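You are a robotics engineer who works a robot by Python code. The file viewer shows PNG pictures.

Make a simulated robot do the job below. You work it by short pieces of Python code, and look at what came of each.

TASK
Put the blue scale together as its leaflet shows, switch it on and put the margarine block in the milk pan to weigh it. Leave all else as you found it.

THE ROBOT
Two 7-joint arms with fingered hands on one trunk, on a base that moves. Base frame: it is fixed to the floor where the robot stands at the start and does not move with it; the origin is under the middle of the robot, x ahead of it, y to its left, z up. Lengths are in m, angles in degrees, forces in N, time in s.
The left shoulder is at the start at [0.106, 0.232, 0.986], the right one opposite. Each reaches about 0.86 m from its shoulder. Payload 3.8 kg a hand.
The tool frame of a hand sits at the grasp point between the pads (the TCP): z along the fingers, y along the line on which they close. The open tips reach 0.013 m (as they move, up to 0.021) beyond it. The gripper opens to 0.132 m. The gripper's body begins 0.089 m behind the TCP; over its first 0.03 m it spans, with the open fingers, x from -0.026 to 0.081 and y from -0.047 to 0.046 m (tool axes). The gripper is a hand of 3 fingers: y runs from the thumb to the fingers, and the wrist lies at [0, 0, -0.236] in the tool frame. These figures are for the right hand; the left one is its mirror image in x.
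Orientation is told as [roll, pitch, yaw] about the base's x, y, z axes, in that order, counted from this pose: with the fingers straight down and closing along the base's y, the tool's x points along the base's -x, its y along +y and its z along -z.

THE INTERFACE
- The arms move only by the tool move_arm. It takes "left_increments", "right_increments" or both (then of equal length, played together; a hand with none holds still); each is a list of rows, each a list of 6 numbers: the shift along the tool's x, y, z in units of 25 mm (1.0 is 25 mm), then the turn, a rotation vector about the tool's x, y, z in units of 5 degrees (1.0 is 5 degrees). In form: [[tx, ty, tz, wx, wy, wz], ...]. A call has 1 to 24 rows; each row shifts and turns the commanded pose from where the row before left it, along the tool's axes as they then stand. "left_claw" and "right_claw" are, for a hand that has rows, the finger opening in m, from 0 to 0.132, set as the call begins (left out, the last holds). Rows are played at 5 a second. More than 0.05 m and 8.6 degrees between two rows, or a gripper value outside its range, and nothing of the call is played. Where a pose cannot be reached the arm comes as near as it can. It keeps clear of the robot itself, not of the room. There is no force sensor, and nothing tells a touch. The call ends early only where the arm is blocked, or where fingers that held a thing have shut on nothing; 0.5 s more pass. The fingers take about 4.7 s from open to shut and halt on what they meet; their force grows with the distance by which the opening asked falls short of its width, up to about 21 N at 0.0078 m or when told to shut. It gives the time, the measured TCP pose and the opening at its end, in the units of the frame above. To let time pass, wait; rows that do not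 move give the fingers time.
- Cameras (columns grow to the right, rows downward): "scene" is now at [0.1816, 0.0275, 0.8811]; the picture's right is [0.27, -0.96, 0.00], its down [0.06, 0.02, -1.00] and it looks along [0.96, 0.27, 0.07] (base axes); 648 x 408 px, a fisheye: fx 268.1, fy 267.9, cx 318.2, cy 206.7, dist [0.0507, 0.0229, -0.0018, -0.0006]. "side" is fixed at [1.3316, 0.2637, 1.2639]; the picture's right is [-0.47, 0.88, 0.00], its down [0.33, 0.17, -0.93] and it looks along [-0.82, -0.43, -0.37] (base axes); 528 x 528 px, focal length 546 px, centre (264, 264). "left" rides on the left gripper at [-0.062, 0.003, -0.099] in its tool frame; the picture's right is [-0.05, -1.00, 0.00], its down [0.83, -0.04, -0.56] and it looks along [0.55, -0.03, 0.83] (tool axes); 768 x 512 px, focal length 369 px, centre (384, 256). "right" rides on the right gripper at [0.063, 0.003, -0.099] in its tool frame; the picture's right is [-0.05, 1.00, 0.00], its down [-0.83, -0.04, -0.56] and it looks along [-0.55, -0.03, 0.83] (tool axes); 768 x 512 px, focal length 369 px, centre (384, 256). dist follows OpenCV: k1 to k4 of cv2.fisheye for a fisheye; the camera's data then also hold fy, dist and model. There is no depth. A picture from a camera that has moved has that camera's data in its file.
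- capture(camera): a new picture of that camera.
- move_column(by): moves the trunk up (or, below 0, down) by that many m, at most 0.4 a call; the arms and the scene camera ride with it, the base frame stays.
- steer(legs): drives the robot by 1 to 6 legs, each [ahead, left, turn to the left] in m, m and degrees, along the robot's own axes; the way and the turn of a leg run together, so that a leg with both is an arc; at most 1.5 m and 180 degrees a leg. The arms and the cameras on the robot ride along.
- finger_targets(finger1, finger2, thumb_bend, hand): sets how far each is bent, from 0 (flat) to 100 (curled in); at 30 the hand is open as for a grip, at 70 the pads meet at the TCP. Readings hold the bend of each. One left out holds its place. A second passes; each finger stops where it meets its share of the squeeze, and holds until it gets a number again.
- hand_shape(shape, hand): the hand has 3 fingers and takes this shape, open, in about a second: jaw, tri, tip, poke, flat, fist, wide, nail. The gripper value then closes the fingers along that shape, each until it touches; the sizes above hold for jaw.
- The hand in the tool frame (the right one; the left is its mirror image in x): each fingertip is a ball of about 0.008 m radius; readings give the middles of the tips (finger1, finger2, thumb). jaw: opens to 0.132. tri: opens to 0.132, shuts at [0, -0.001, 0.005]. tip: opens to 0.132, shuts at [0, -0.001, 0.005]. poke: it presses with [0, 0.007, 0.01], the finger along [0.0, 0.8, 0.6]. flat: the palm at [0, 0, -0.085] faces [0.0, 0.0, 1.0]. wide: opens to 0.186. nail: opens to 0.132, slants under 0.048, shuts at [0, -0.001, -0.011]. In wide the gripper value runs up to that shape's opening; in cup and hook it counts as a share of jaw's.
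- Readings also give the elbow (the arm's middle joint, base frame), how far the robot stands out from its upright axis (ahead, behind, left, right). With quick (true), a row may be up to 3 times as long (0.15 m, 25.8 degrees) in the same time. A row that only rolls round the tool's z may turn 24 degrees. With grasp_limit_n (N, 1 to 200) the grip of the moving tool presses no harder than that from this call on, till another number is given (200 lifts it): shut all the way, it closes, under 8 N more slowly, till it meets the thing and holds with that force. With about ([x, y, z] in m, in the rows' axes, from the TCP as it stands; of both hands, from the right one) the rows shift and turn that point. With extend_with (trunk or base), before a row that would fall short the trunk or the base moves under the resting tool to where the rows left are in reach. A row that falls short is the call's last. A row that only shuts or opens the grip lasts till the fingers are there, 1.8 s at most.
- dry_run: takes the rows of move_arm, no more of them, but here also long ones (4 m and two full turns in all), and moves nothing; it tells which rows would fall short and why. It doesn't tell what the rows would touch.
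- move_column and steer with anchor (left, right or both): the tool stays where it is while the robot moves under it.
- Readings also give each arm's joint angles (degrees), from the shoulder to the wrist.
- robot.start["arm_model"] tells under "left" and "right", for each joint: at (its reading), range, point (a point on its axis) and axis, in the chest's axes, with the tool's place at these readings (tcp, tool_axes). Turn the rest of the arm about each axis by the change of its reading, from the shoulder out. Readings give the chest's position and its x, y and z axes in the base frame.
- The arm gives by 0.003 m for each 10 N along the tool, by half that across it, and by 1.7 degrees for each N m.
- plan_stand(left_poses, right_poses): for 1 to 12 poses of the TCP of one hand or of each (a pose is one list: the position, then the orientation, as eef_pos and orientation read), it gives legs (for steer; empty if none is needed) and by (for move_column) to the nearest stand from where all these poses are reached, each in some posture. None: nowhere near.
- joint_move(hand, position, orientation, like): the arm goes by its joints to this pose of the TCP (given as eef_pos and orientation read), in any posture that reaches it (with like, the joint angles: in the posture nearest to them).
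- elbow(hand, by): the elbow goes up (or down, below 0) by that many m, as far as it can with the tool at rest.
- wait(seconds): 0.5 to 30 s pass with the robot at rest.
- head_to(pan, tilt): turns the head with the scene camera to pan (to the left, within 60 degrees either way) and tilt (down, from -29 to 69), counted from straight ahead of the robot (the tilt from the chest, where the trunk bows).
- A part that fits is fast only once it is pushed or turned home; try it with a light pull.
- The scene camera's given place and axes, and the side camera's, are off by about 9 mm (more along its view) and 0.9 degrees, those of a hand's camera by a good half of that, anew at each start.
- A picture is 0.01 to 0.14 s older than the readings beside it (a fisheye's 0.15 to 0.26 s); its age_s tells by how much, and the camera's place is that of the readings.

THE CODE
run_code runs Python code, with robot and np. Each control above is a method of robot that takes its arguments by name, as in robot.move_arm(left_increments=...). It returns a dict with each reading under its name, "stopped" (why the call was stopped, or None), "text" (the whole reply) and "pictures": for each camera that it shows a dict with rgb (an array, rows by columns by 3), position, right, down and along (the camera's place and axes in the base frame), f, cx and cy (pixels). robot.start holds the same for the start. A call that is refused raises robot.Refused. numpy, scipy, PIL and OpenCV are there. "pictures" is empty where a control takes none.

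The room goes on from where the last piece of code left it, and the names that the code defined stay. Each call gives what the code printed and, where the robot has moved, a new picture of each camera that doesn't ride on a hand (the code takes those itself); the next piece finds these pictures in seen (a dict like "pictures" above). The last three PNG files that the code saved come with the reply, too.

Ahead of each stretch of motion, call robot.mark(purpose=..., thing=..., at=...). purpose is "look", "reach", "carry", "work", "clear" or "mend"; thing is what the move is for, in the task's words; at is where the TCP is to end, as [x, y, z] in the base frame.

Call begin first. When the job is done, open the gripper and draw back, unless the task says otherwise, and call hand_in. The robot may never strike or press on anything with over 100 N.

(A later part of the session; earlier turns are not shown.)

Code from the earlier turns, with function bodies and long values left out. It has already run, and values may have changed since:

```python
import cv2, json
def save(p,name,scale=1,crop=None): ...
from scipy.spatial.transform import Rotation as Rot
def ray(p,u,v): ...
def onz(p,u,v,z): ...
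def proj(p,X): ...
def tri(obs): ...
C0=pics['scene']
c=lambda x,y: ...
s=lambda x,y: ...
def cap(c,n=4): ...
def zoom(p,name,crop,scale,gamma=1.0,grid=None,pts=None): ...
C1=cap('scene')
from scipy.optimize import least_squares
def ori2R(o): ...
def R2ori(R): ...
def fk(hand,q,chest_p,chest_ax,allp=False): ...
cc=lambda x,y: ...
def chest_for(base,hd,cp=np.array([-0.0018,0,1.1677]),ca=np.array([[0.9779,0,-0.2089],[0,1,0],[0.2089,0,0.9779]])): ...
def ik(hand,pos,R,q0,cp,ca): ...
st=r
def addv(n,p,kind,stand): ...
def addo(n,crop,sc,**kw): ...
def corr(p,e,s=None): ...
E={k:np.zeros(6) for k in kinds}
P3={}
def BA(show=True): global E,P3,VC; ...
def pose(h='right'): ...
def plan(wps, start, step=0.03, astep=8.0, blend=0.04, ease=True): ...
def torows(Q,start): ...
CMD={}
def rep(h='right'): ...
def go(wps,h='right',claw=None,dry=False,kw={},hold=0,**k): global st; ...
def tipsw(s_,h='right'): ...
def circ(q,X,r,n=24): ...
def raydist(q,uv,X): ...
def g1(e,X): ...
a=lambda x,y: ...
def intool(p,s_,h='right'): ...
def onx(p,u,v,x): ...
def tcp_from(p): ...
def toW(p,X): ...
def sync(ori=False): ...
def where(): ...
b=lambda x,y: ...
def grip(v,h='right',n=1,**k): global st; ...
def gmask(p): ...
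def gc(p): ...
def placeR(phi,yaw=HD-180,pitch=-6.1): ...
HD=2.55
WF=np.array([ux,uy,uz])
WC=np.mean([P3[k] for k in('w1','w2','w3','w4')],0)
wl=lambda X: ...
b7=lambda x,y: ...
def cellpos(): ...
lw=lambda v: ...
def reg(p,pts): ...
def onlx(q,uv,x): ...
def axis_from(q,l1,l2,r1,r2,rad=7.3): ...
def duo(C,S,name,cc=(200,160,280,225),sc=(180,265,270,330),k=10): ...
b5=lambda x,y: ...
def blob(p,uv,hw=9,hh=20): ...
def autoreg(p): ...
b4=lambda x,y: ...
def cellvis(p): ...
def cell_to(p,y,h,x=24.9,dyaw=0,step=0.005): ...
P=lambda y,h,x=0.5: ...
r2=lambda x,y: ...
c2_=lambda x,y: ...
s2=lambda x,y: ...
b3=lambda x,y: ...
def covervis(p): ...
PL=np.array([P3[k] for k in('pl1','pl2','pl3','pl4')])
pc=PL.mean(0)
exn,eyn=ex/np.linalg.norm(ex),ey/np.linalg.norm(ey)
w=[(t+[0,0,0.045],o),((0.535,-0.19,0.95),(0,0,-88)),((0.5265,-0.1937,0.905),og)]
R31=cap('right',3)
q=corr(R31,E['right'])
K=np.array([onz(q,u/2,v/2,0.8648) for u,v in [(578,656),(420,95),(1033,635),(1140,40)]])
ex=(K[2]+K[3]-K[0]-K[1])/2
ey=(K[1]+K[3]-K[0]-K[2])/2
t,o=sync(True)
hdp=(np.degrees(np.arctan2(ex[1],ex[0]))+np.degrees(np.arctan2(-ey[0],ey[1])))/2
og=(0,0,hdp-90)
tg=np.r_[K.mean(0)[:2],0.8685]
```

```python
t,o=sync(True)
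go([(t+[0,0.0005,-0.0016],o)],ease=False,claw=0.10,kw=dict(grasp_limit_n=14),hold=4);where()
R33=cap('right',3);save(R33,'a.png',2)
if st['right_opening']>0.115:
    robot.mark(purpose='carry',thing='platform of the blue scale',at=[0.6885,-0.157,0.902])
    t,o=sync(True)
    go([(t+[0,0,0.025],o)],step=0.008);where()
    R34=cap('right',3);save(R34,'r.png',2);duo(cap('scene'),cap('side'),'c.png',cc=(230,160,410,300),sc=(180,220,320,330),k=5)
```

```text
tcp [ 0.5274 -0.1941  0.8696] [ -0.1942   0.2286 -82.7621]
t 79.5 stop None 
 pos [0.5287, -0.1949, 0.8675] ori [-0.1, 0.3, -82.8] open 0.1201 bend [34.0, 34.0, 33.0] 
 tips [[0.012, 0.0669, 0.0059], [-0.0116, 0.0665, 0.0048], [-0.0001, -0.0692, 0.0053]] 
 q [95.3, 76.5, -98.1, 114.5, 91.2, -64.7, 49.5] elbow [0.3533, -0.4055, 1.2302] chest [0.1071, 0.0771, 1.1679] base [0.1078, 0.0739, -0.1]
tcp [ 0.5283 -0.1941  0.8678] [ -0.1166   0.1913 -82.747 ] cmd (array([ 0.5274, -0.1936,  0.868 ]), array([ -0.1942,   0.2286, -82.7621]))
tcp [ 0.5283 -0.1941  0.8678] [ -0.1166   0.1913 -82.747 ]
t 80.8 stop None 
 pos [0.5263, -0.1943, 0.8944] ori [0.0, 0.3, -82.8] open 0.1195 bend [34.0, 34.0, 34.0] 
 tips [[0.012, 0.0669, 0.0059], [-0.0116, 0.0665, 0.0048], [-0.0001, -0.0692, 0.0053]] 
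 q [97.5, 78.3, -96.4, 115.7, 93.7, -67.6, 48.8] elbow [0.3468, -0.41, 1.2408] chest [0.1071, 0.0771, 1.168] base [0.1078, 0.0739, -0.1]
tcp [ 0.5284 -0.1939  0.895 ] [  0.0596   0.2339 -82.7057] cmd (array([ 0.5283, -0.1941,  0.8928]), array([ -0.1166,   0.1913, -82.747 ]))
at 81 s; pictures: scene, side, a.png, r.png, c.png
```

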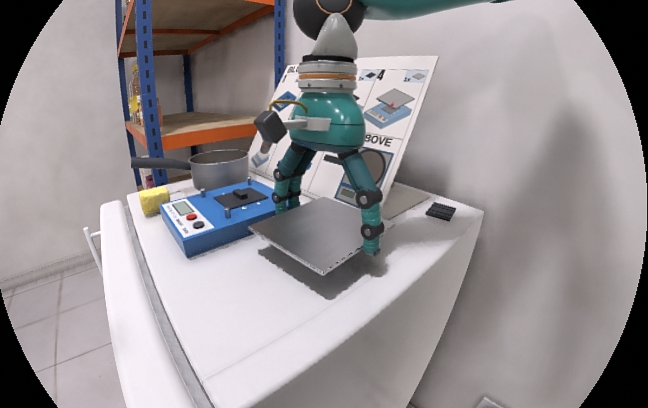

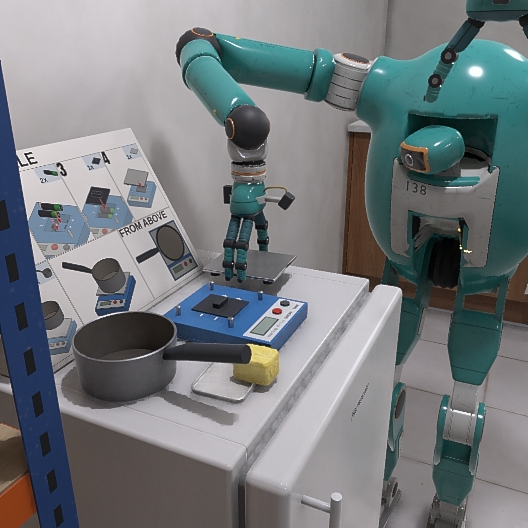

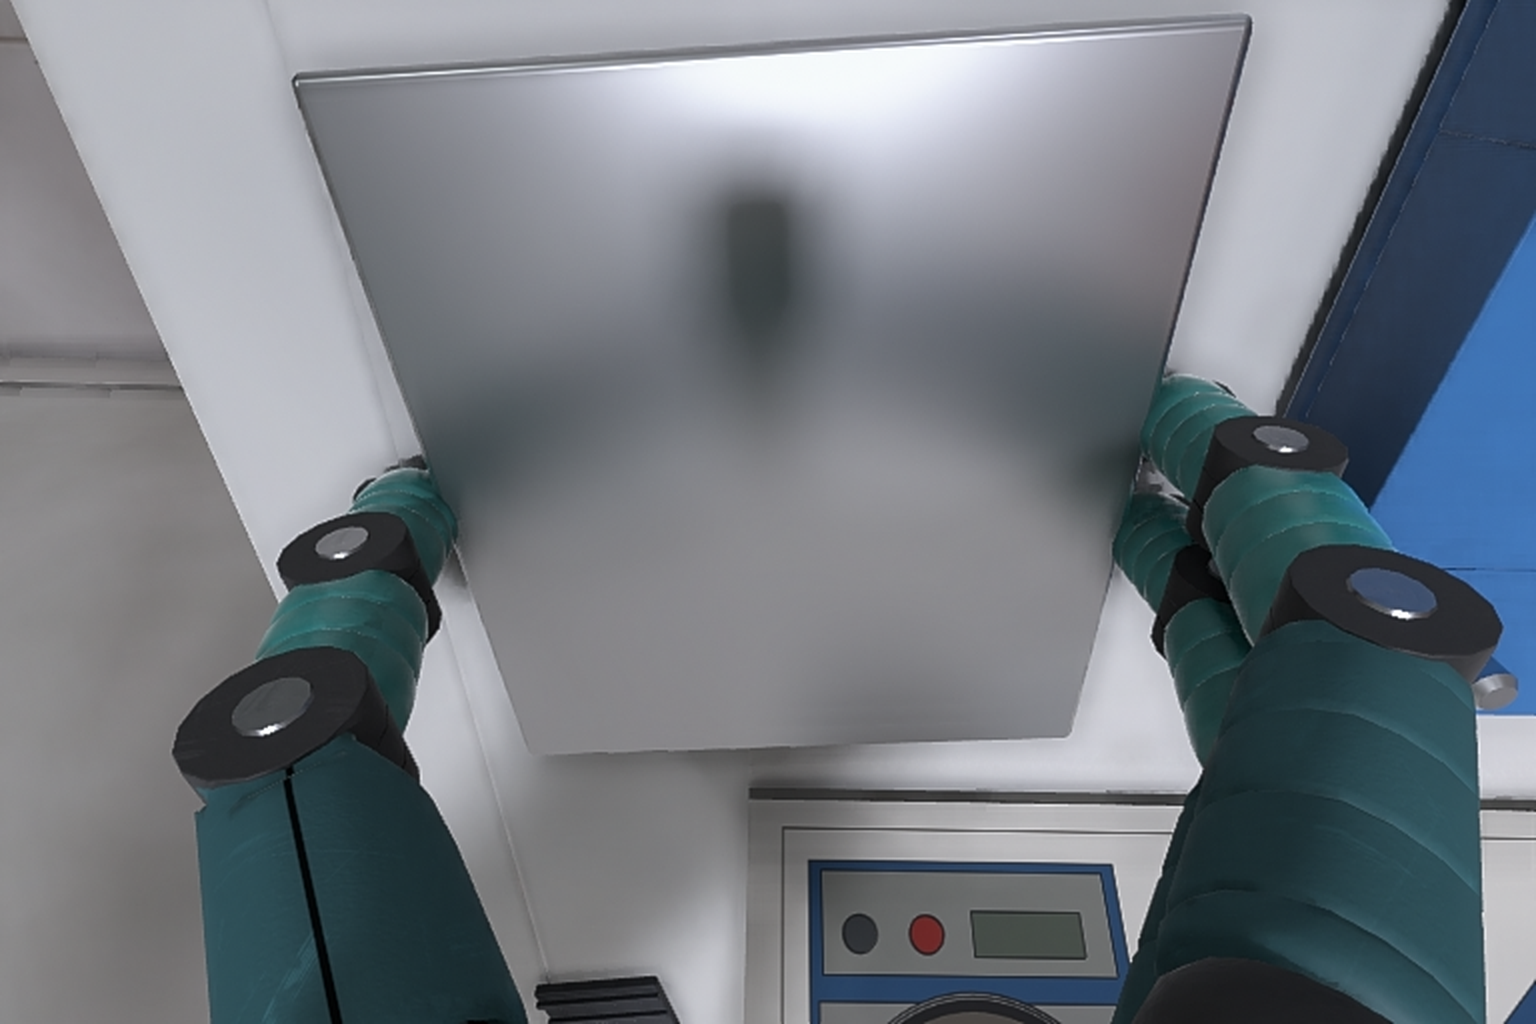

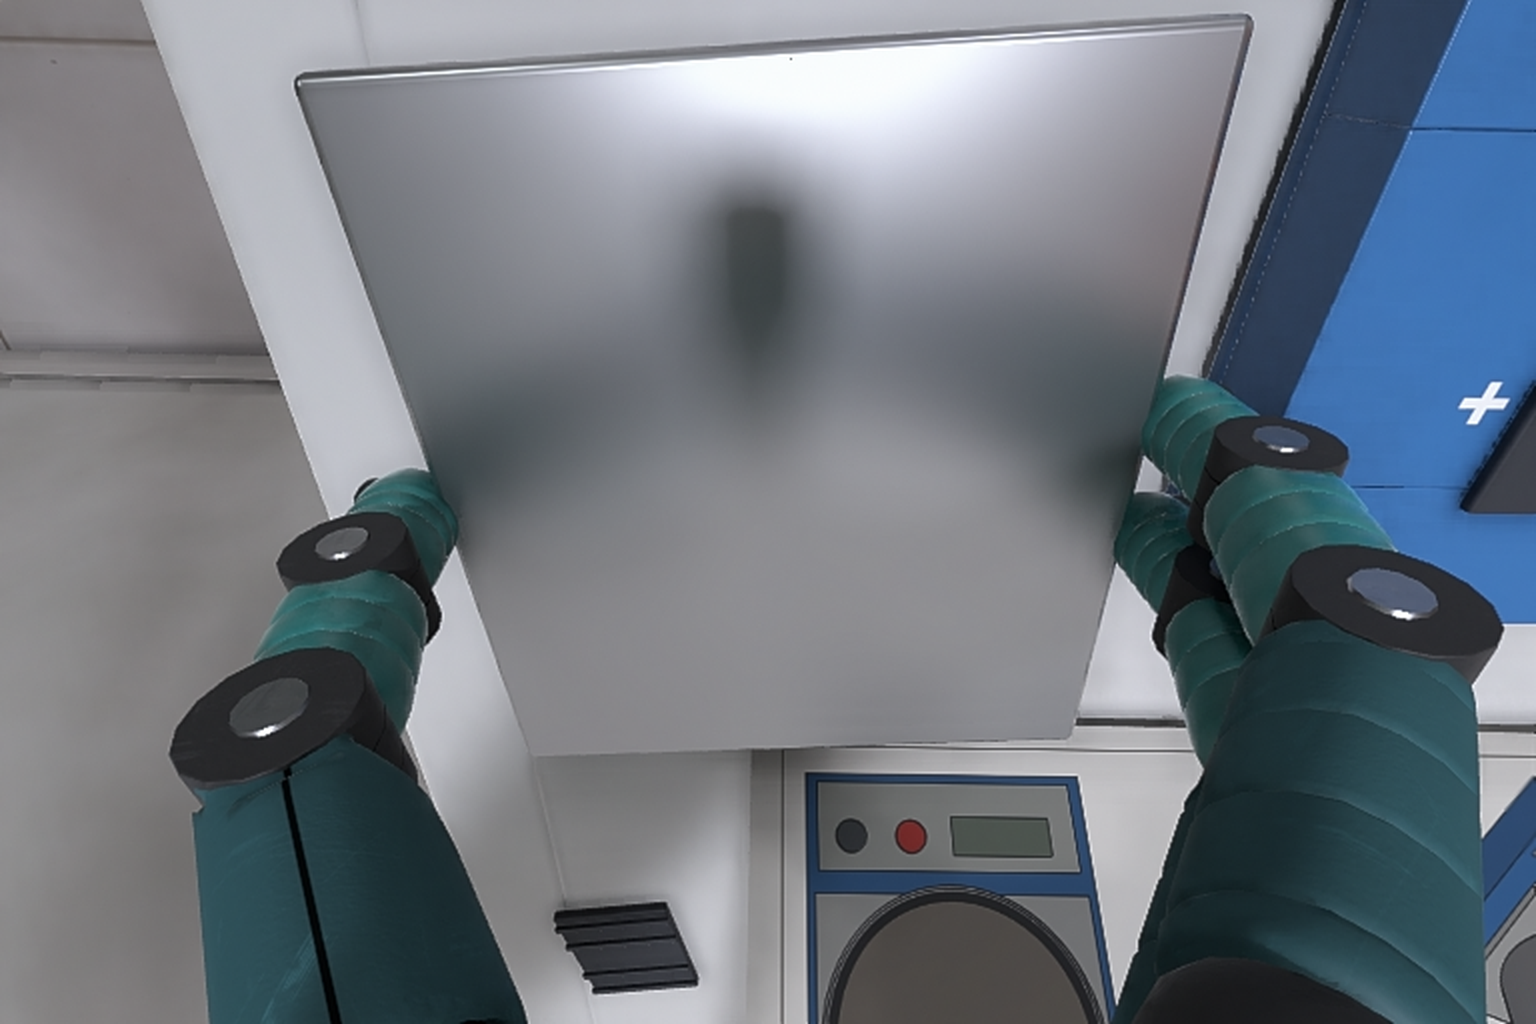

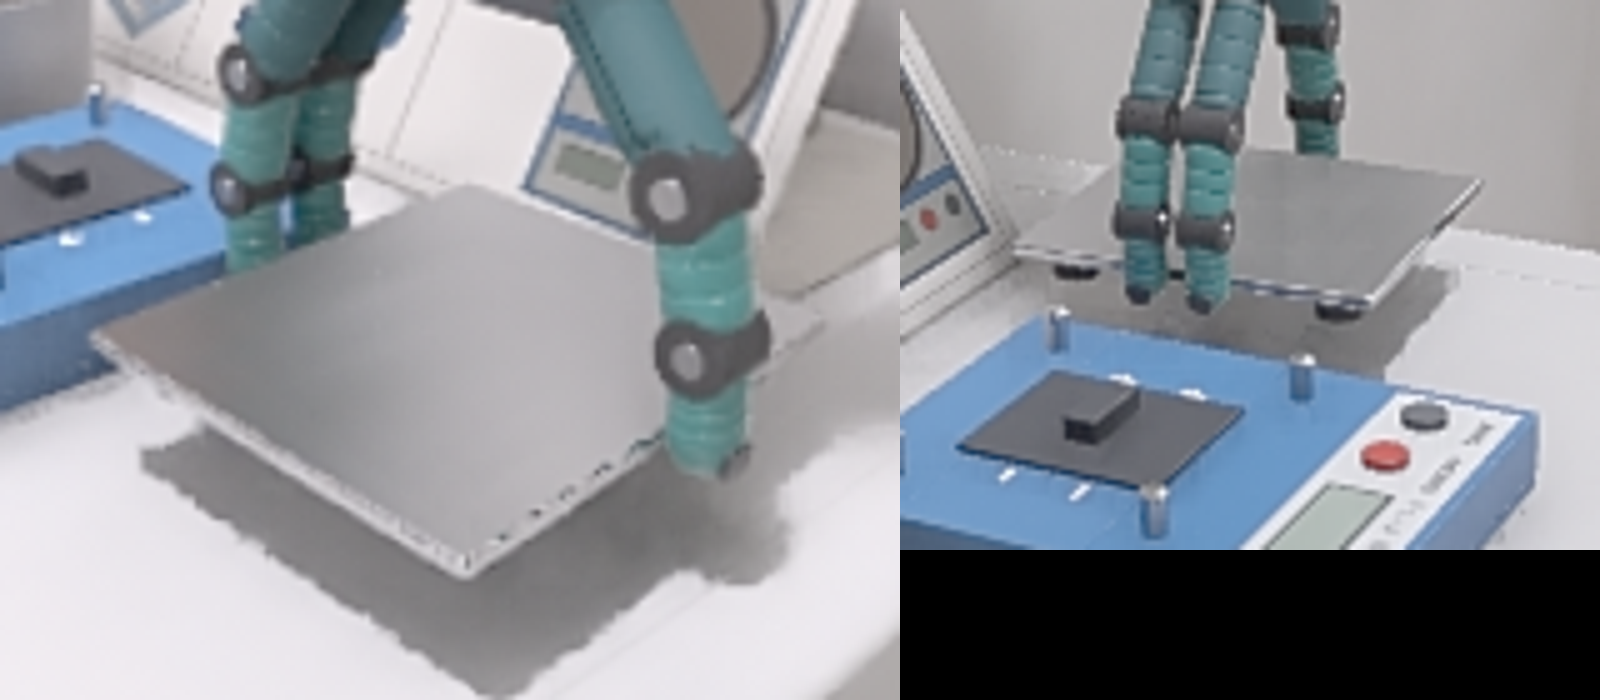

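```python
q=corr(R33,E['right']);t33,Rr33=tcp_from(R33)
K=np.array([onz(q,u/2,v/2,0.8648) for u,v in [(530,756),(293,83),(1071,738),(1252,23)]]);print(K,K.mean(0))
ex=(K[2]+K[3]-K[0]-K[1])/2;ey=(K[1]+K[3]-K[0]-K[2])/2;print(np.linalg.norm(ex),np.linalg.norm(ey),np.degrees(np.arctan2(ex[1],ex[0])),np.degrees(np.arctan2(-ey[0],ey[1])))
KT=(Rr33.T@(K-t33).T).T;print(KT,KT.mean(0))
hdp=(np.degrees(np.arctan2(ex[1],ex[0]))+np.degrees(np.arctan2(-ey[0],ey[1])))/2
opl=R2ori(Rr33)+[0,0,HD-90-hdp];tp=lw([0,0.5,37])-ori2R(opl)@KT.mean(0);print(tp,opl)
for n,uv in dict(b4=(219,36),pa=(248,73),pb=(449,69),s1=(673,20),s2=(1113,7),e1=(1418,5),e2=(1208,510)).items(): print(n,wl(onz(VC['R7'],uv[0]/2,uv[1]/2,WC[2])))
t,o=sync(True)
go([(t+[0.003,0.002,0.043],o+[0,0,-5]),(np.r_[tp[:2],0.94],opl+[0,0,3]),(tp,opl)],step=0.018,astep=7,blend=0.015);where()
R35=cap('right',3);save(R35,'r.png',2);duo(cap('scene'),cap('side'),'c.png',cc=(155,140,315,265),sc=(155,250,315,355),k=5)
```

```text
[[ 0.4746 -0.2685  0.8648]
 [ 0.4585 -0.1336  0.8648]
 [ 0.5982 -0.2534  0.8648]
 [ 0.5806 -0.1186  0.8648]] [ 0.528  -0.1935  0.8648]
0.12375044900684862 0.1358582369272734 6.996523980439784 7.1121465202110485
[[-0.067  -0.0627  0.0029]
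 [ 0.0688 -0.0616  0.0034]
 [-0.0676  0.0618  0.0026]
 [ 0.0683  0.0614  0.0031]] [ 0.0006 -0.0002  0.003 ]
[ 0.6876 -0.1576  0.9201] [  -0.1166    0.1913 -177.2513]
b4 [ 71.58 116.82   0.  ]
pa [ 65.82 114.08   0.  ]
pb [65.88 71.94  0.  ]
s1 [71.71 30.82  0.  ]
s2 [ 71.53 -30.75   0.  ]
e1 [ 70.73 -65.27   0.  ]
e2 [ -8.96 -65.84   0.  ]
tcp [ 0.5284 -0.1939  0.895 ] [  0.0596   0.2339 -82.7057]
t 84.6 stop None 
 pos [0.687, -0.1589, 0.9174] ori [0.2, 0.3, -177.1] open 0.1194 bend [34.0, 34.0, 34.0] 
 tips [[0.012, 0.0669, 0.0059], [-0.0116, 0.0665, 0.0048], [-0.0001, -0.0692, 0.0053]] 
 q [103.1, 54.4, -98.2, 72.9, 106.7, -73.2, 123.3] elbow [0.4347, -0.3042, 1.2318] chest [0.1075, 0.077, 1.1676] base [0.1078, 0.0739, -0.1]
tcp [ 0.6877 -0.1598  0.9188] [   0.165     0.2514 -177.0095] cmd (array([ 0.6876, -0.1576,  0.9201]), array([  -0.1166,    0.1913, -177.2513]))
at 85 s; pictures: scene, side, r.png, c.png
```

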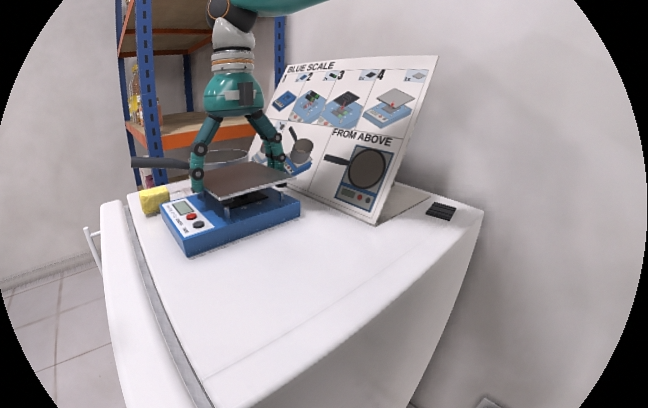

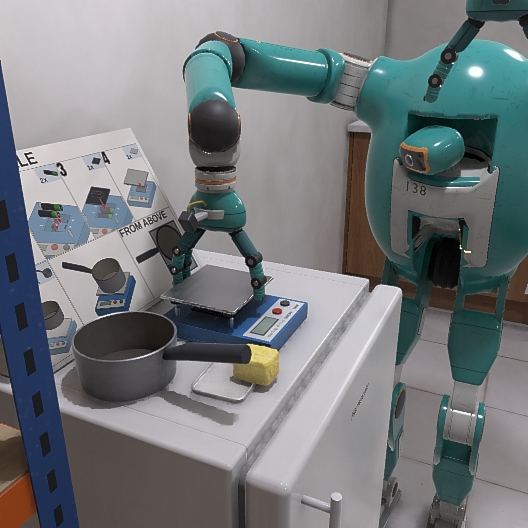

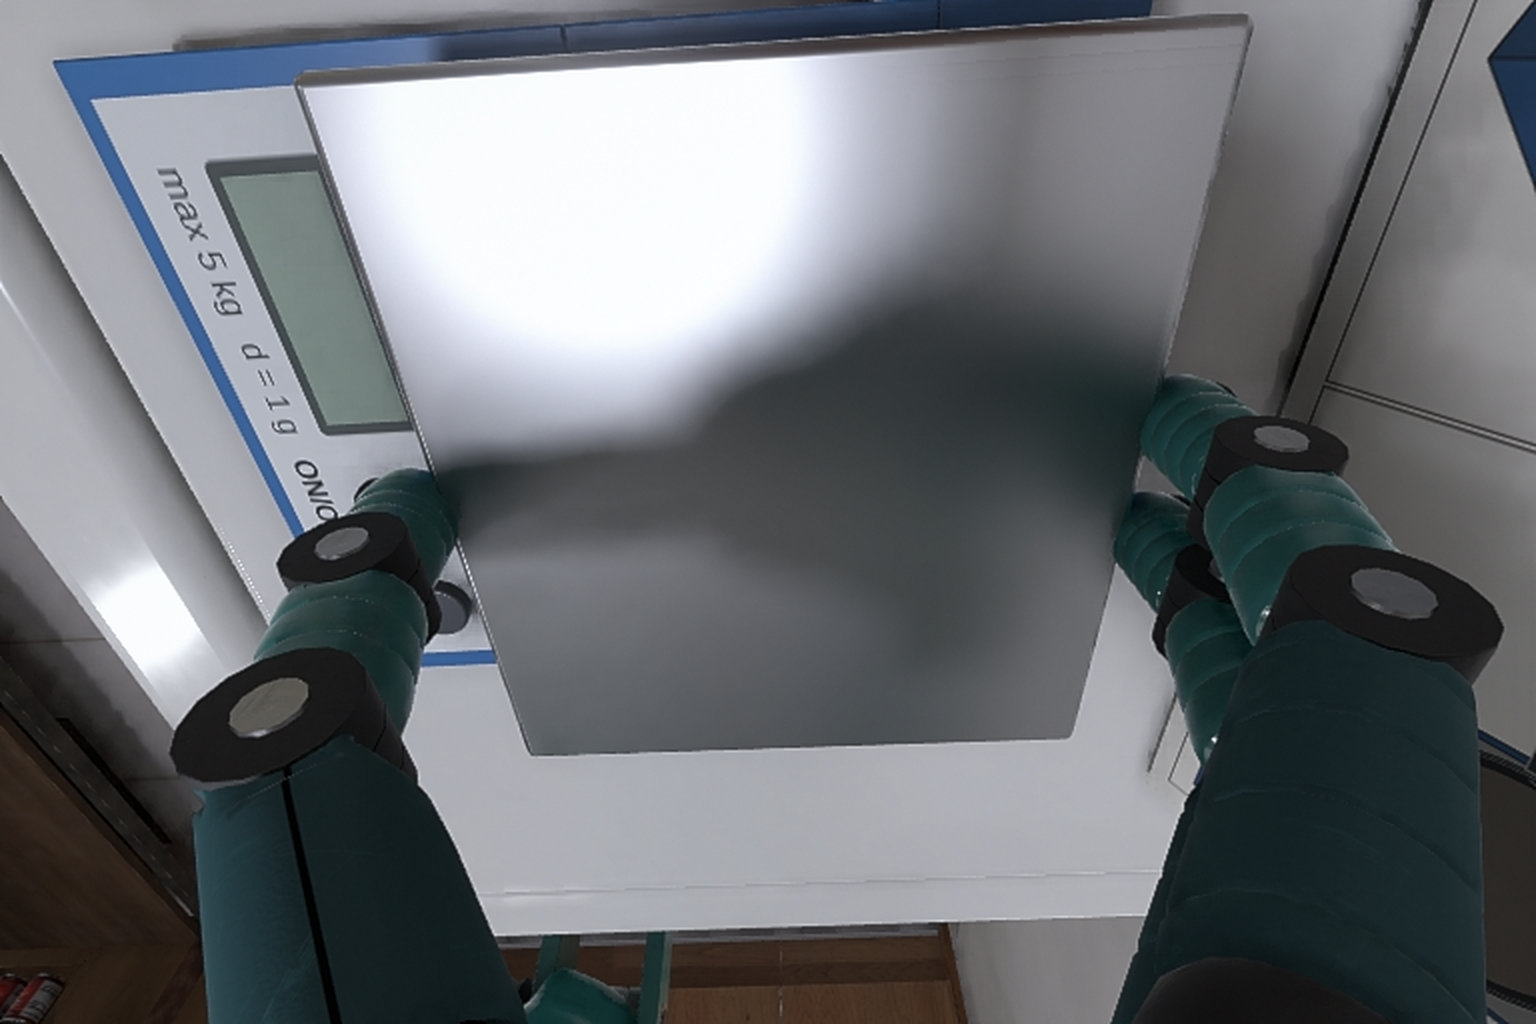

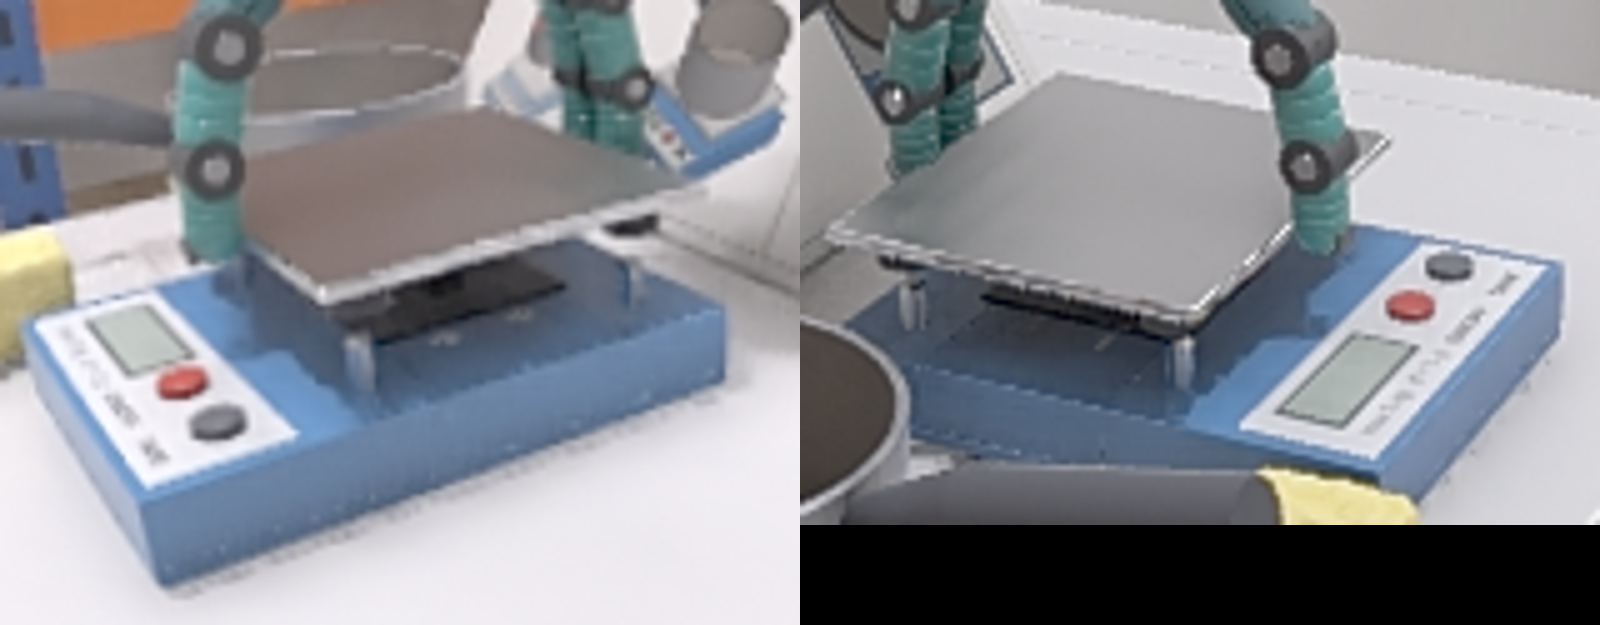

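```python
def platevis(p,feat,cor):
    q=corr(p,E['right']);t,R=tcp_from(p)
    def mv(x):
        Rz=Rot.from_euler('z',x[3],degrees=True).as_matrix();qq=dict(q);qq['position']=t+Rz@(q['position']-t)+x[:3]/1000
        for k in('right','down','along'): qq[k]=Rz@q[k]
        return qq,t+x[:3]/1000,Rz@R
    def f(x):
        qq=mv(x)[0];res=[]
        for (u,v),(mx,my) in feat:
            X=WF@(onz(qq,u/2,v/2,WC[2])-WC)*1000
            if mx is not None: res.append(X[0]-mx)
            if my is not None: res.append(X[1]-my)
        return np.r_[res,x*0.05]
    s_=least_squares(f,np.zeros(4));print('reg',s_.x,s_.fun.round(2))
    qq,t2,R2_=mv(s_.x);Kw=t2+(R2_@KT.T).T
    K2=np.array([WF@(onz(qq,u/2,v/2,z)-WC)*1000 for (u,v),z in zip(cor,Kw[:,2])]);print(K2.round(2))
    e1=(K2[1]+K2[3]-K2[0]-K2[2]);e2=(K2[0]+K2[1]-K2[2]-K2[3]);ang=(np.degrees(np.arctan2(e1[1],e1[0]))+np.degrees(np.arctan2(-e2[0],e2[1])))/2
    print('centre',K2.mean(0),'angle',ang);return K2.mean(0),ang
cor=[(531,757),(295,83),(1072,739),(1253,23)]
cen,ang=platevis(R35,[((52,61),(71.7,116.9)),((91,100),(65.9,114.1)),((562,26),(71.7,30.8)),((939,15),(None,-30.8)),((1151,8),(None,-65.6)),((460,665),(-71.8,None)),((295,537),(None,117.0))],cor)
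zoom(R35,'a.png',(15,15,190,100),8,0.8);zoom(R35,'b.png',(440,0,640,60),8,0.6)
```

```text
reg [-0.9315 -0.2235 -1.4645 -0.4668] [-0.    0.36 -0.14 -0.13 -0.08  0.01 -0.27  0.04  0.23 -0.   -0.05 -0.01 -0.07 -0.02]
[[-68.94  60.37  33.86]
 [ 67.21  59.14  34.  ]
 [-69.61 -64.24  34.47]
 [ 66.66 -63.75  34.61]]
centre [-1.169  -2.1208 34.2349] angle -0.21916309504379822
at 85 s; pictures: a.png, b.png
```

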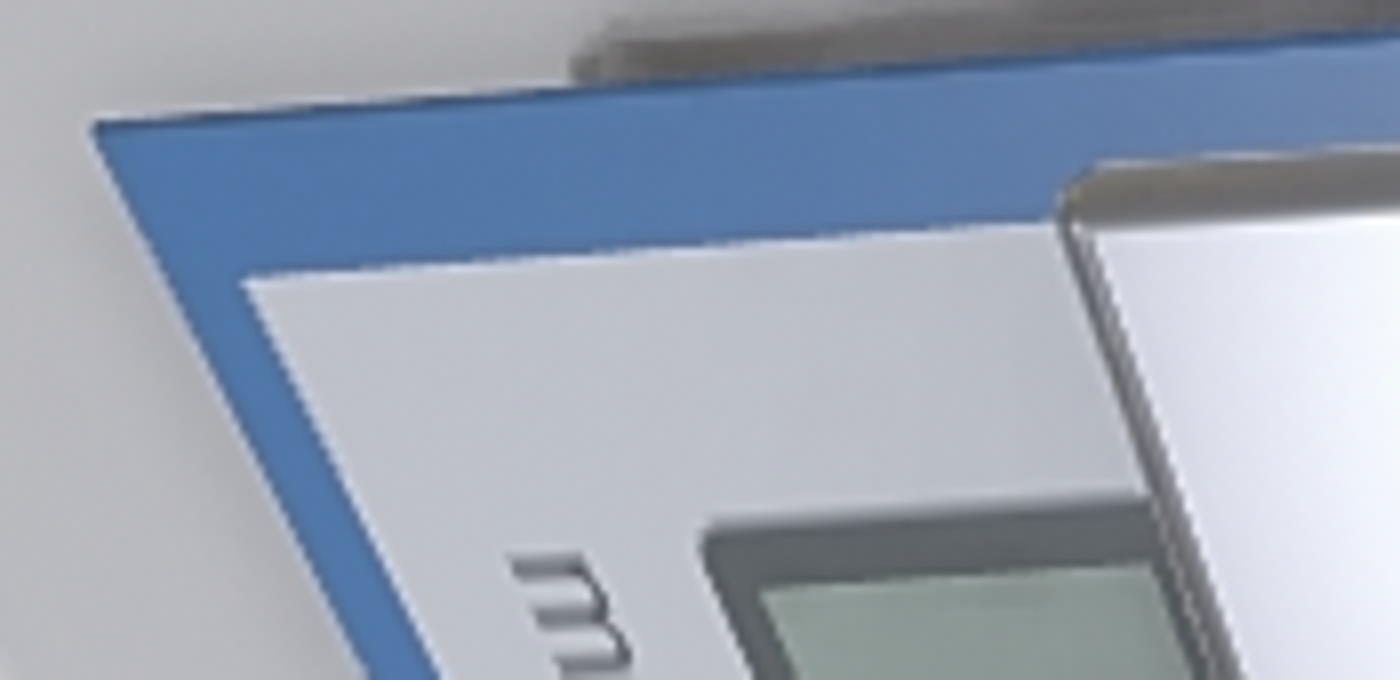

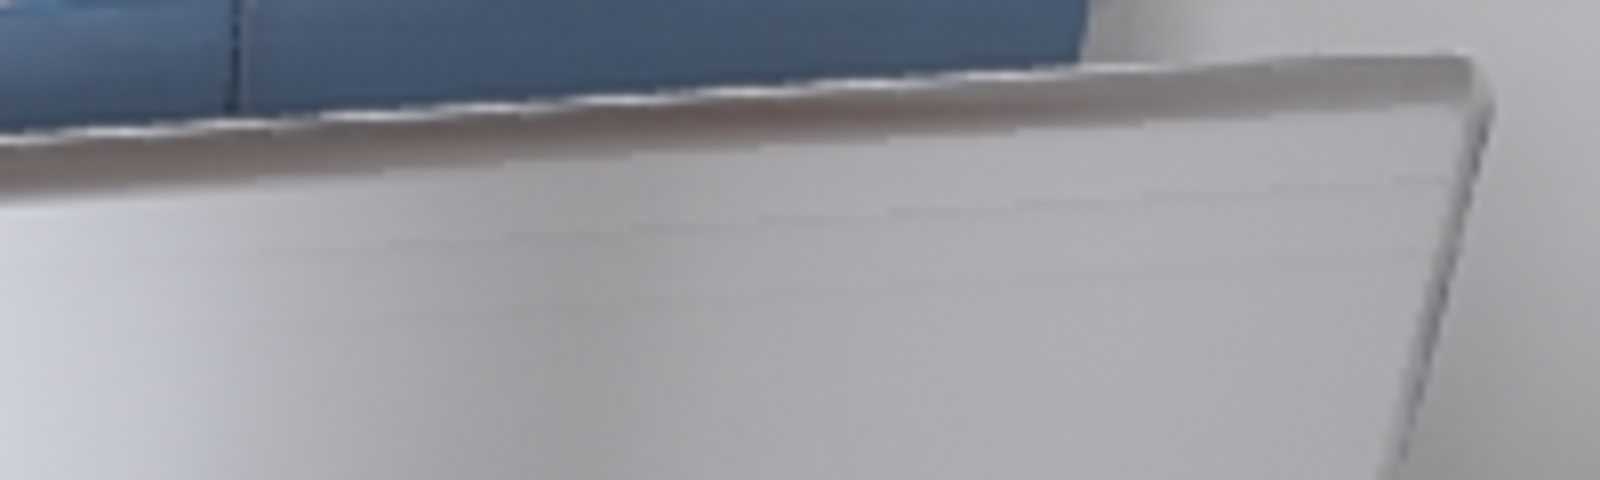

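```python
t,o=sync(True)
d=WF.T@np.array([0.0002,0.0021,0]);o2=o+[-0.25,0,0.2]
go([(t+d+[0,0,-0.003],o2),(t+d+[0,0,-0.0125],o2)],step=0.003,blend=0.0005,ease=False);where()
R36=cap('right',3);save(R36,'r.png',2);duo(cap('scene'),cap('side'),'c.png',cc=(155,140,315,265),sc=(155,250,315,355),k=5)
```

```text
tcp [ 0.6877 -0.1598  0.9188] [   0.165     0.2514 -177.0095]
t 86.1 stop None 
 pos [0.6864, -0.1571, 0.9053] ori [-0.2, 0.1, -176.9] open 0.1193 bend [34.0, 34.0, 34.0] 
 tips [[0.0118, 0.0669, 0.0055], [-0.0116, 0.0665, 0.0048], [-0.0001, -0.0692, 0.0053]] 
 q [101.8, 53.8, -98.0, 72.7, 106.3, -72.0, 123.3] elbow [0.4353, -0.3032, 1.2239] chest [0.1084, 0.0778, 1.168] base [0.1078, 0.0739, -0.1]
tcp [ 0.6878 -0.1561  0.9055] [  -0.2056    0.1199 -176.8927] cmd (array([ 0.6878, -0.1577,  0.9063]), array([  -0.085 ,    0.2514, -176.8095]))
at 86 s; pictures: scene, side, r.png, c.png
```

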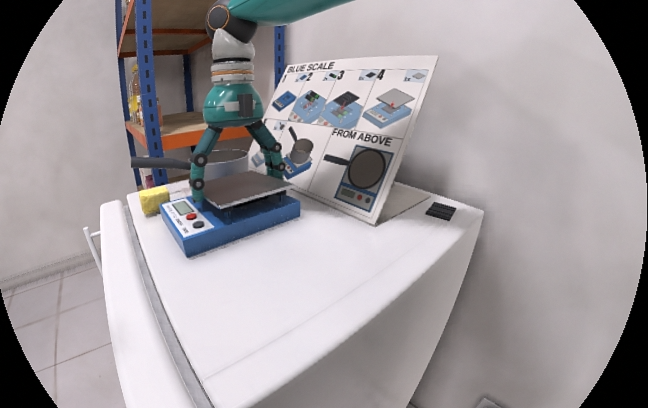

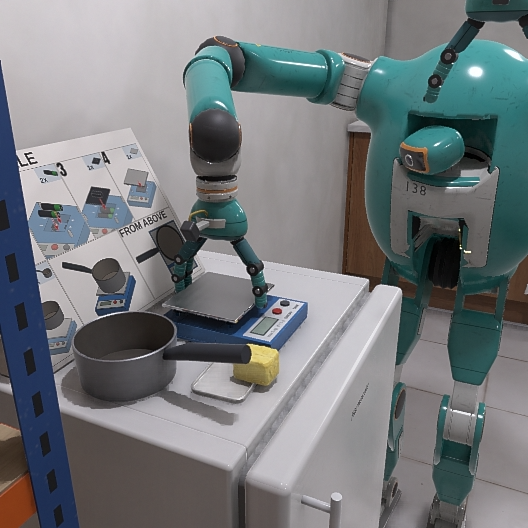

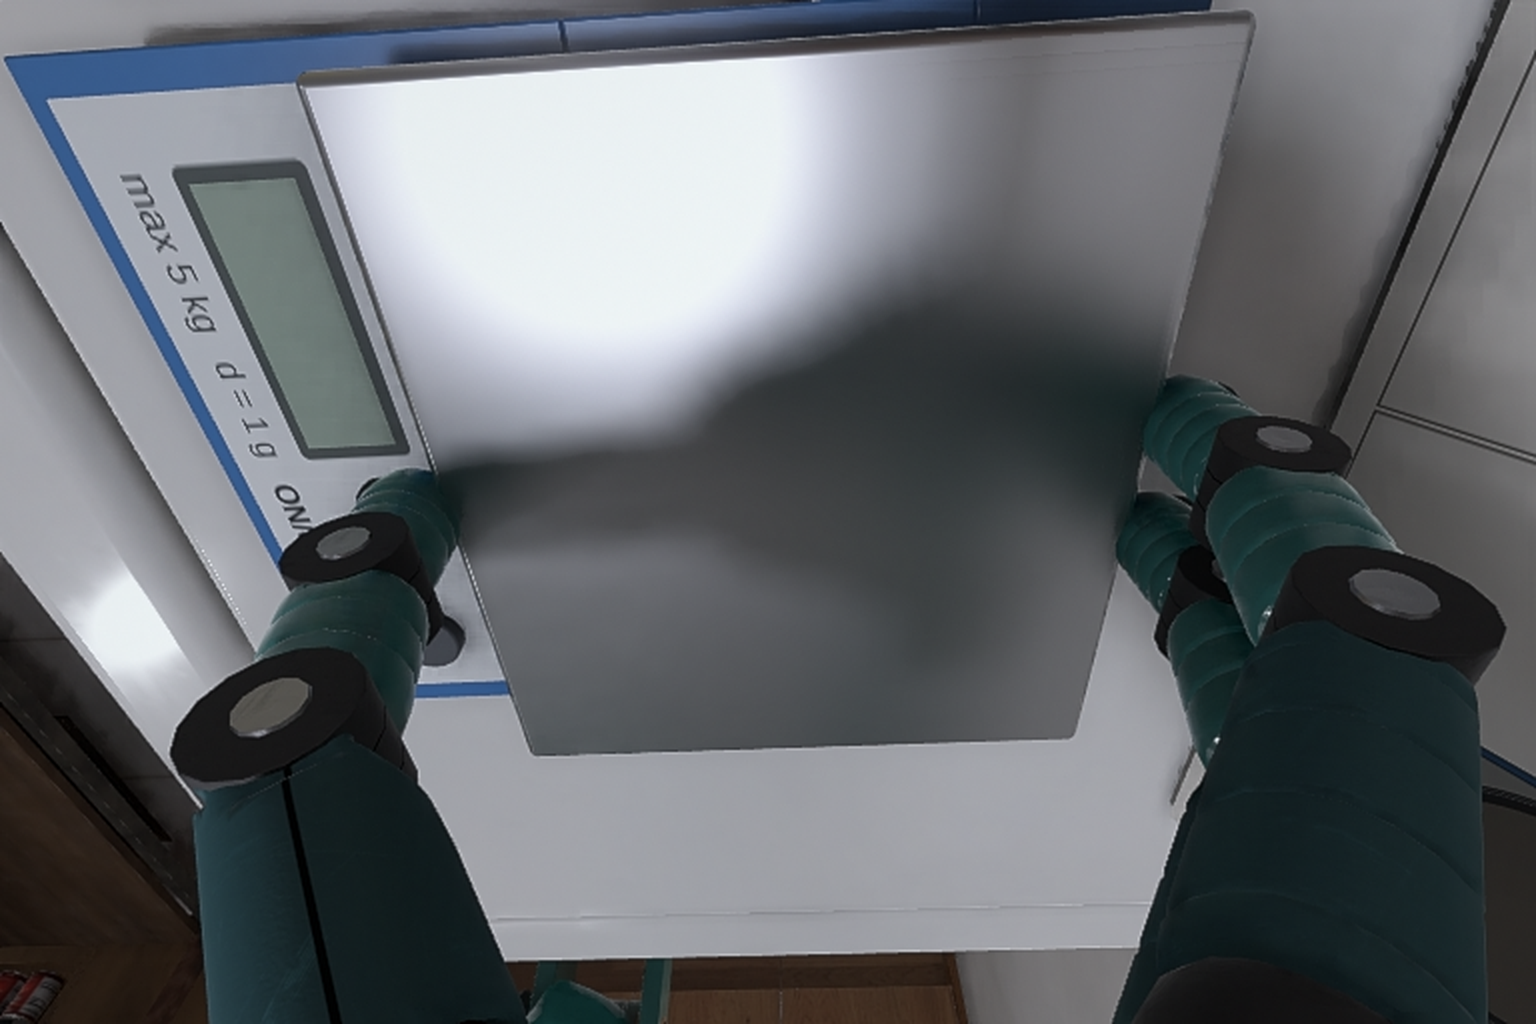

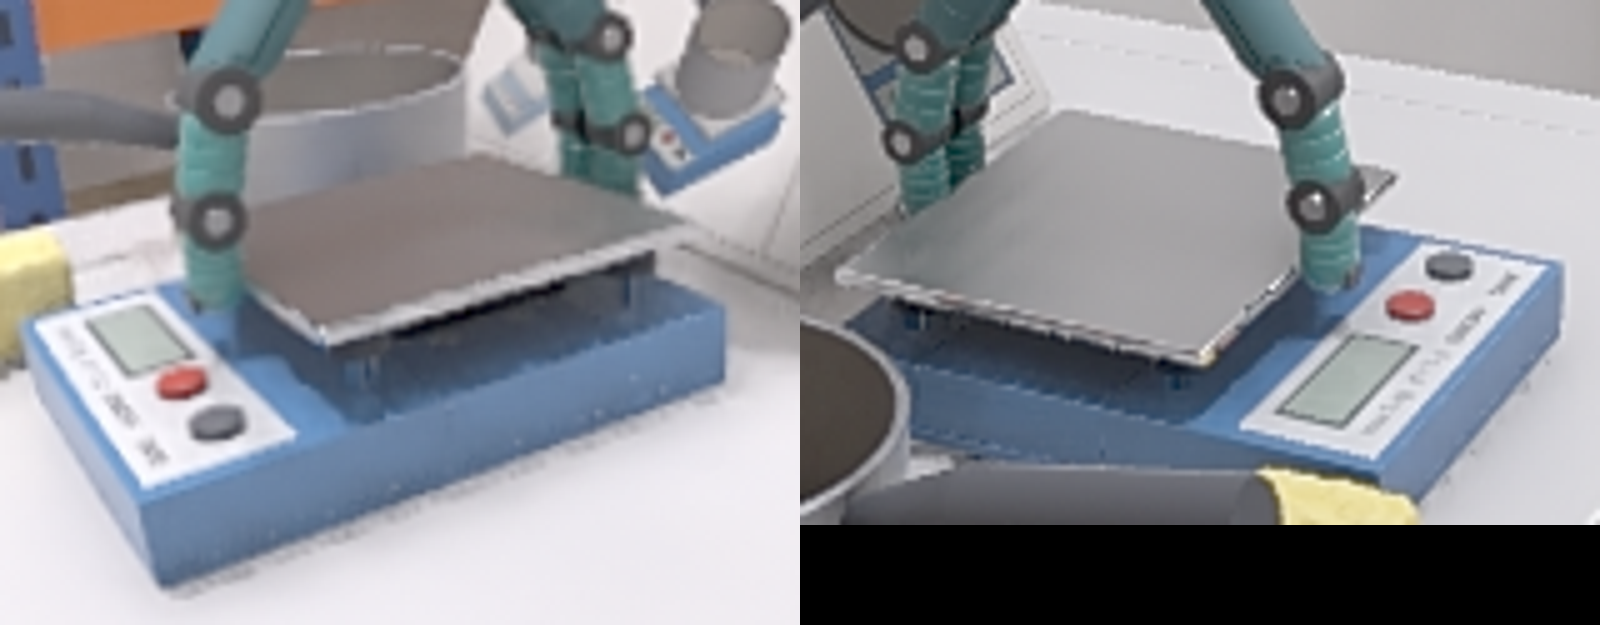

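```python
cor=[(533,757),(297,83),(1074,738),(1256,21)]
cen,ang=platevis(R36,[((3,57),(71.7,116.9)),((46,99),(65.9,114.1)),((560,21),(71.7,30.8)),((976,10),(None,-30.8)),((1211,5),(None,-65.6)),((460,697),(-71.8,None)),((275,561),(None,117.0))],cor)
robot.mark(purpose='work',thing='platform of the blue scale',at=[0.688,-0.157,0.901])
tc,oc_=CMD['right']
go([(tc+WF.T@np.array([0,-cen[1]/1000,-0.007]),oc_)],step=0.002,ease=False);where()
R37=cap('right',3);save(R37,'r.png',2);duo(cap('scene'),cap('side'),'c.png',cc=(155,140,315,265),sc=(155,250,315,355),k=5)
```

```text
reg [-1.6135 -1.3769 -1.0999 -0.4332] [ 0.04  0.25  0.02 -0.17 -0.11  0.13 -0.18  0.04  0.06 -0.07 -0.08 -0.07 -0.05 -0.02]
[[-69.57  62.32  21.44]
 [ 66.6   61.65  21.27]
 [-69.55 -62.22  21.25]
 [ 66.58 -61.29  21.08]]
centre [-1.4856  0.112  21.2616] angle 0.027133594361151755
t 87.0 stop None 
 pos [0.6869, -0.1553, 0.9014] ori [-0.2, 0.3, -176.9] open 0.1192 bend [34.0, 34.0, 34.0] 
 tips [[0.0118, 0.0669, 0.0055], [-0.0116, 0.0665, 0.0048], [-0.0003, -0.0681, 0.0053]] 
 q [101.2, 53.6, -97.9, 72.3, 106.1, -71.6, 123.1] elbow [0.4381, -0.3014, 1.2205] chest [0.1073, 0.0768, 1.168] base [0.1078, 0.0739, -0.1]
tcp [ 0.6857 -0.1564  0.9007] [  -0.4061    0.3139 -176.804 ] cmd (array([ 0.6878, -0.1578,  0.8993]), array([  -0.085 ,    0.2514, -176.8095]))
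at 87 s; pictures: scene, side, r.png, c.png
```

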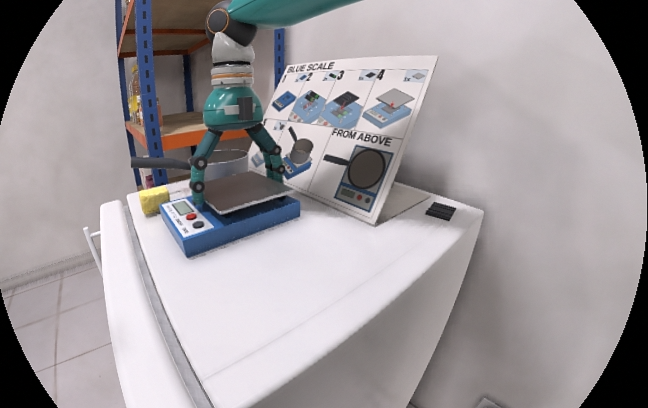

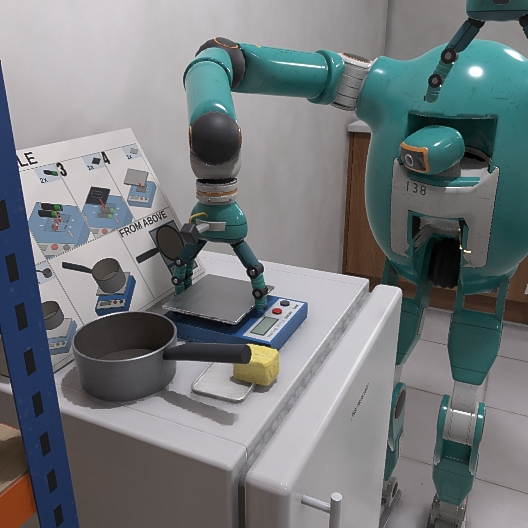

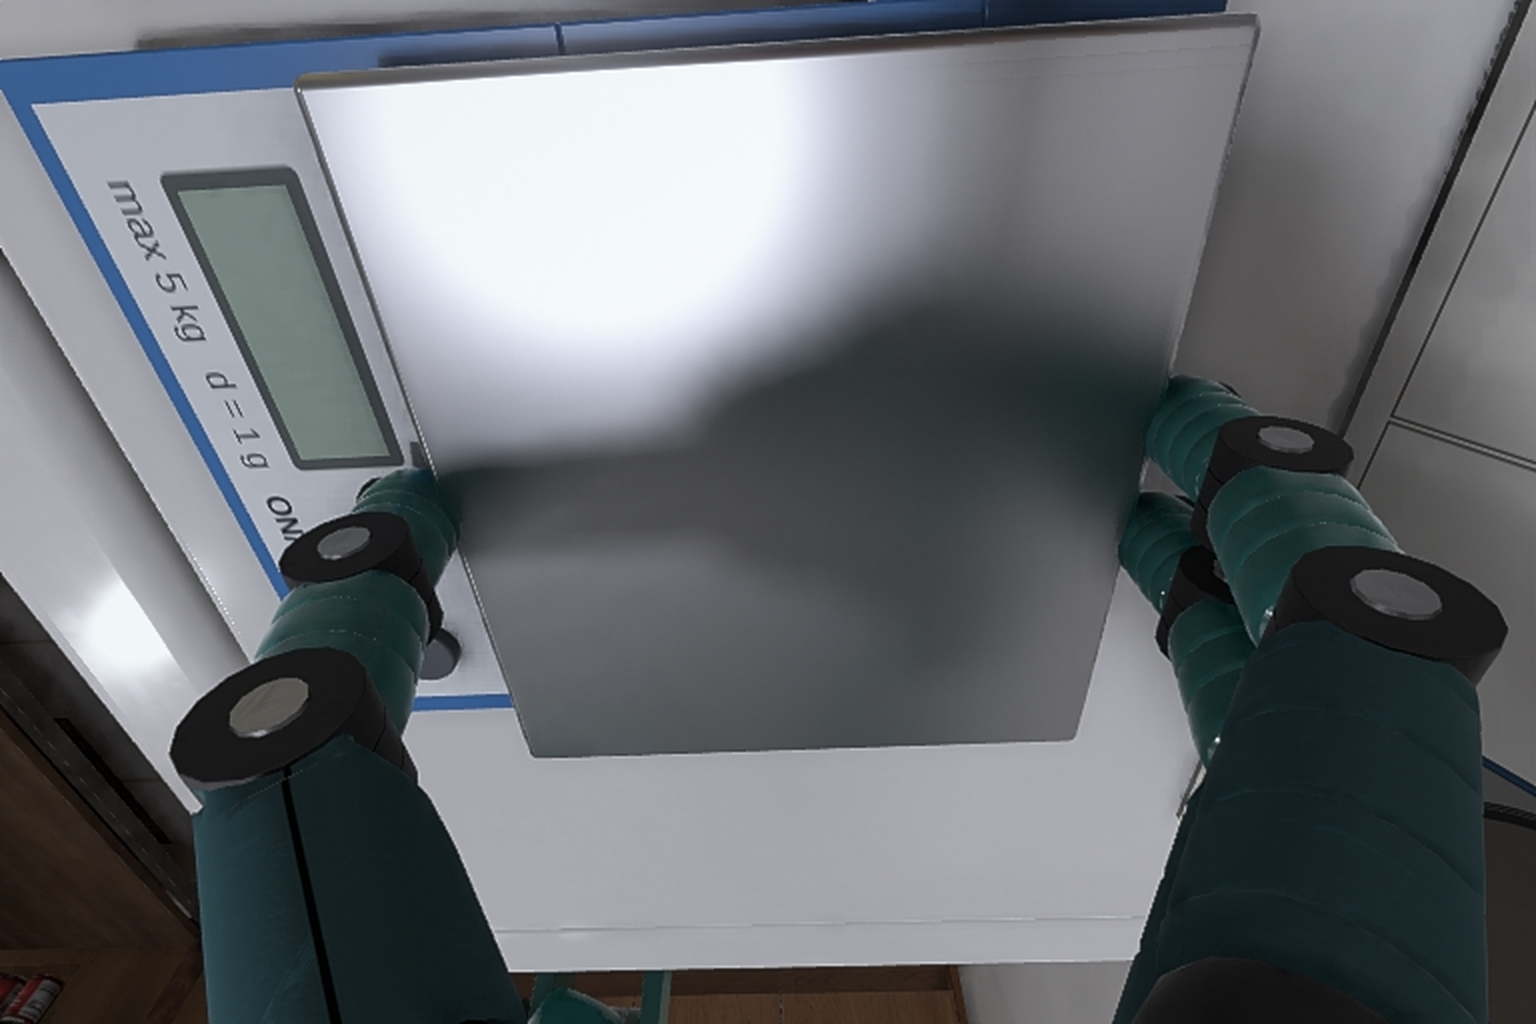

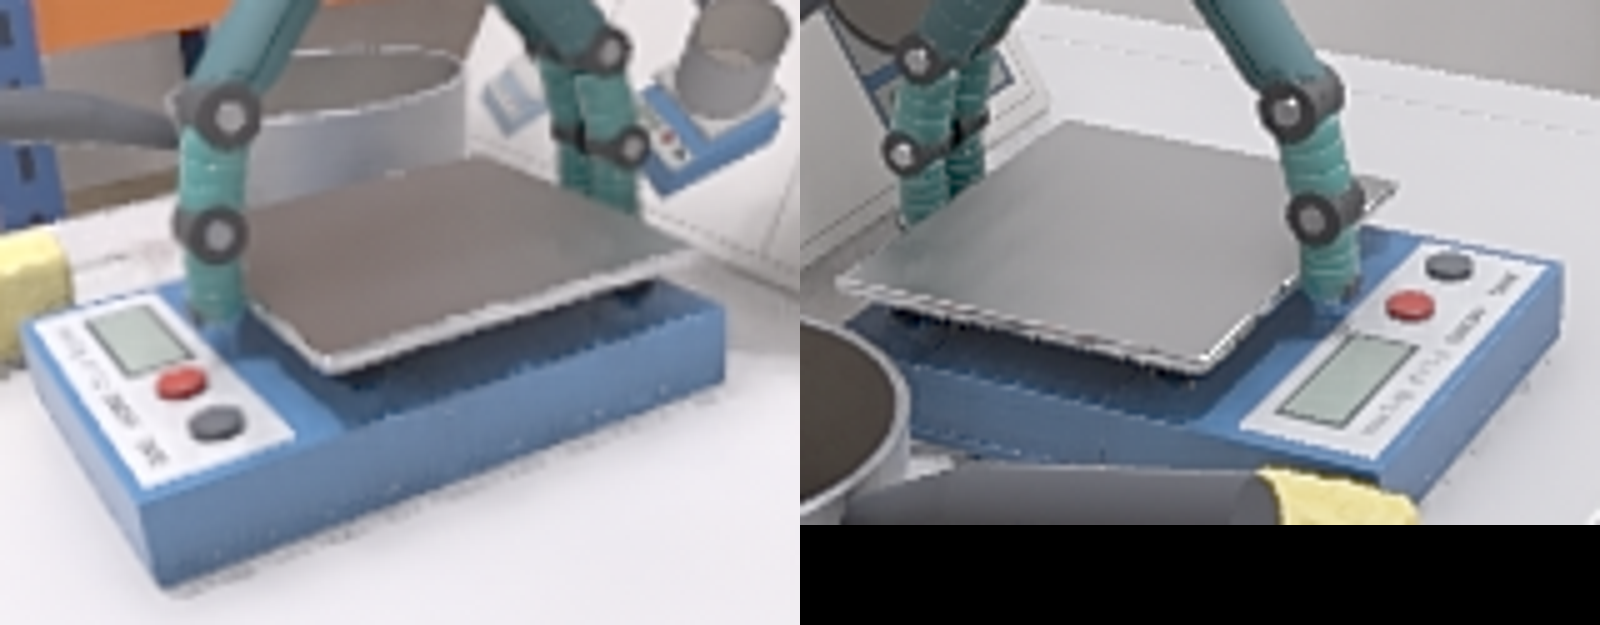

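```python
S37=cap('side')
tc,oc_=CMD['right']
go([(tc+[0,0,-0.0035],oc_)],step=0.002,ease=False,hold=1);where()
R38=cap('right',3);S38=cap('side')
def shift(A,B,box):
    x0,y0,x1,y1=box;a_=A['rgb'][y0:y1,x0:x1].mean(2).astype(np.float32);b_=B['rgb'][y0:y1,x0:x1].mean(2).astype(np.float32)
    M=np.eye(2,3,dtype=np.float32);_,M=cv2.findTransformECC(a_,b_,M,cv2.MOTION_TRANSLATION,(3,100,1e-5),None,1);return M[:,2].round(2)
print('plate',shift(S37,S38,(200,312,240,326)),'base',shift(S37,S38,(272,296,310,325)))
save(R38,'r.png',2);duo(cap('scene'),S38,'c.png',cc=(155,140,315,265),sc=(155,250,315,355),k=5)
```

```text
t 87.7 stop None 
 pos [0.6874, -0.1566, 0.9004] ori [-0.2, 0.4, -176.8] open 0.1192 bend [34.0, 34.0, 34.0] 
 tips [[0.0124, 0.0676, 0.005], [-0.0121, 0.0666, 0.0044], [-0.0003, -0.0681, 0.0053]] 
 q [101.1, 53.5, -97.9, 72.2, 105.9, -71.5, 123.2] elbow [0.4405, -0.3031, 1.2194] chest [0.1068, 0.0769, 1.168] base [0.1078, 0.0739, -0.1]
tcp [ 0.688  -0.1577  0.8992] [  -0.245     0.367  -176.9263] cmd (array([ 0.6878, -0.1578,  0.8958]), array([  -0.085 ,    0.2514, -176.8095]))
plate [0.03 0.02] base [0.01 0.  ]
at 88 s; pictures: scene, side, r.png, c.png
```

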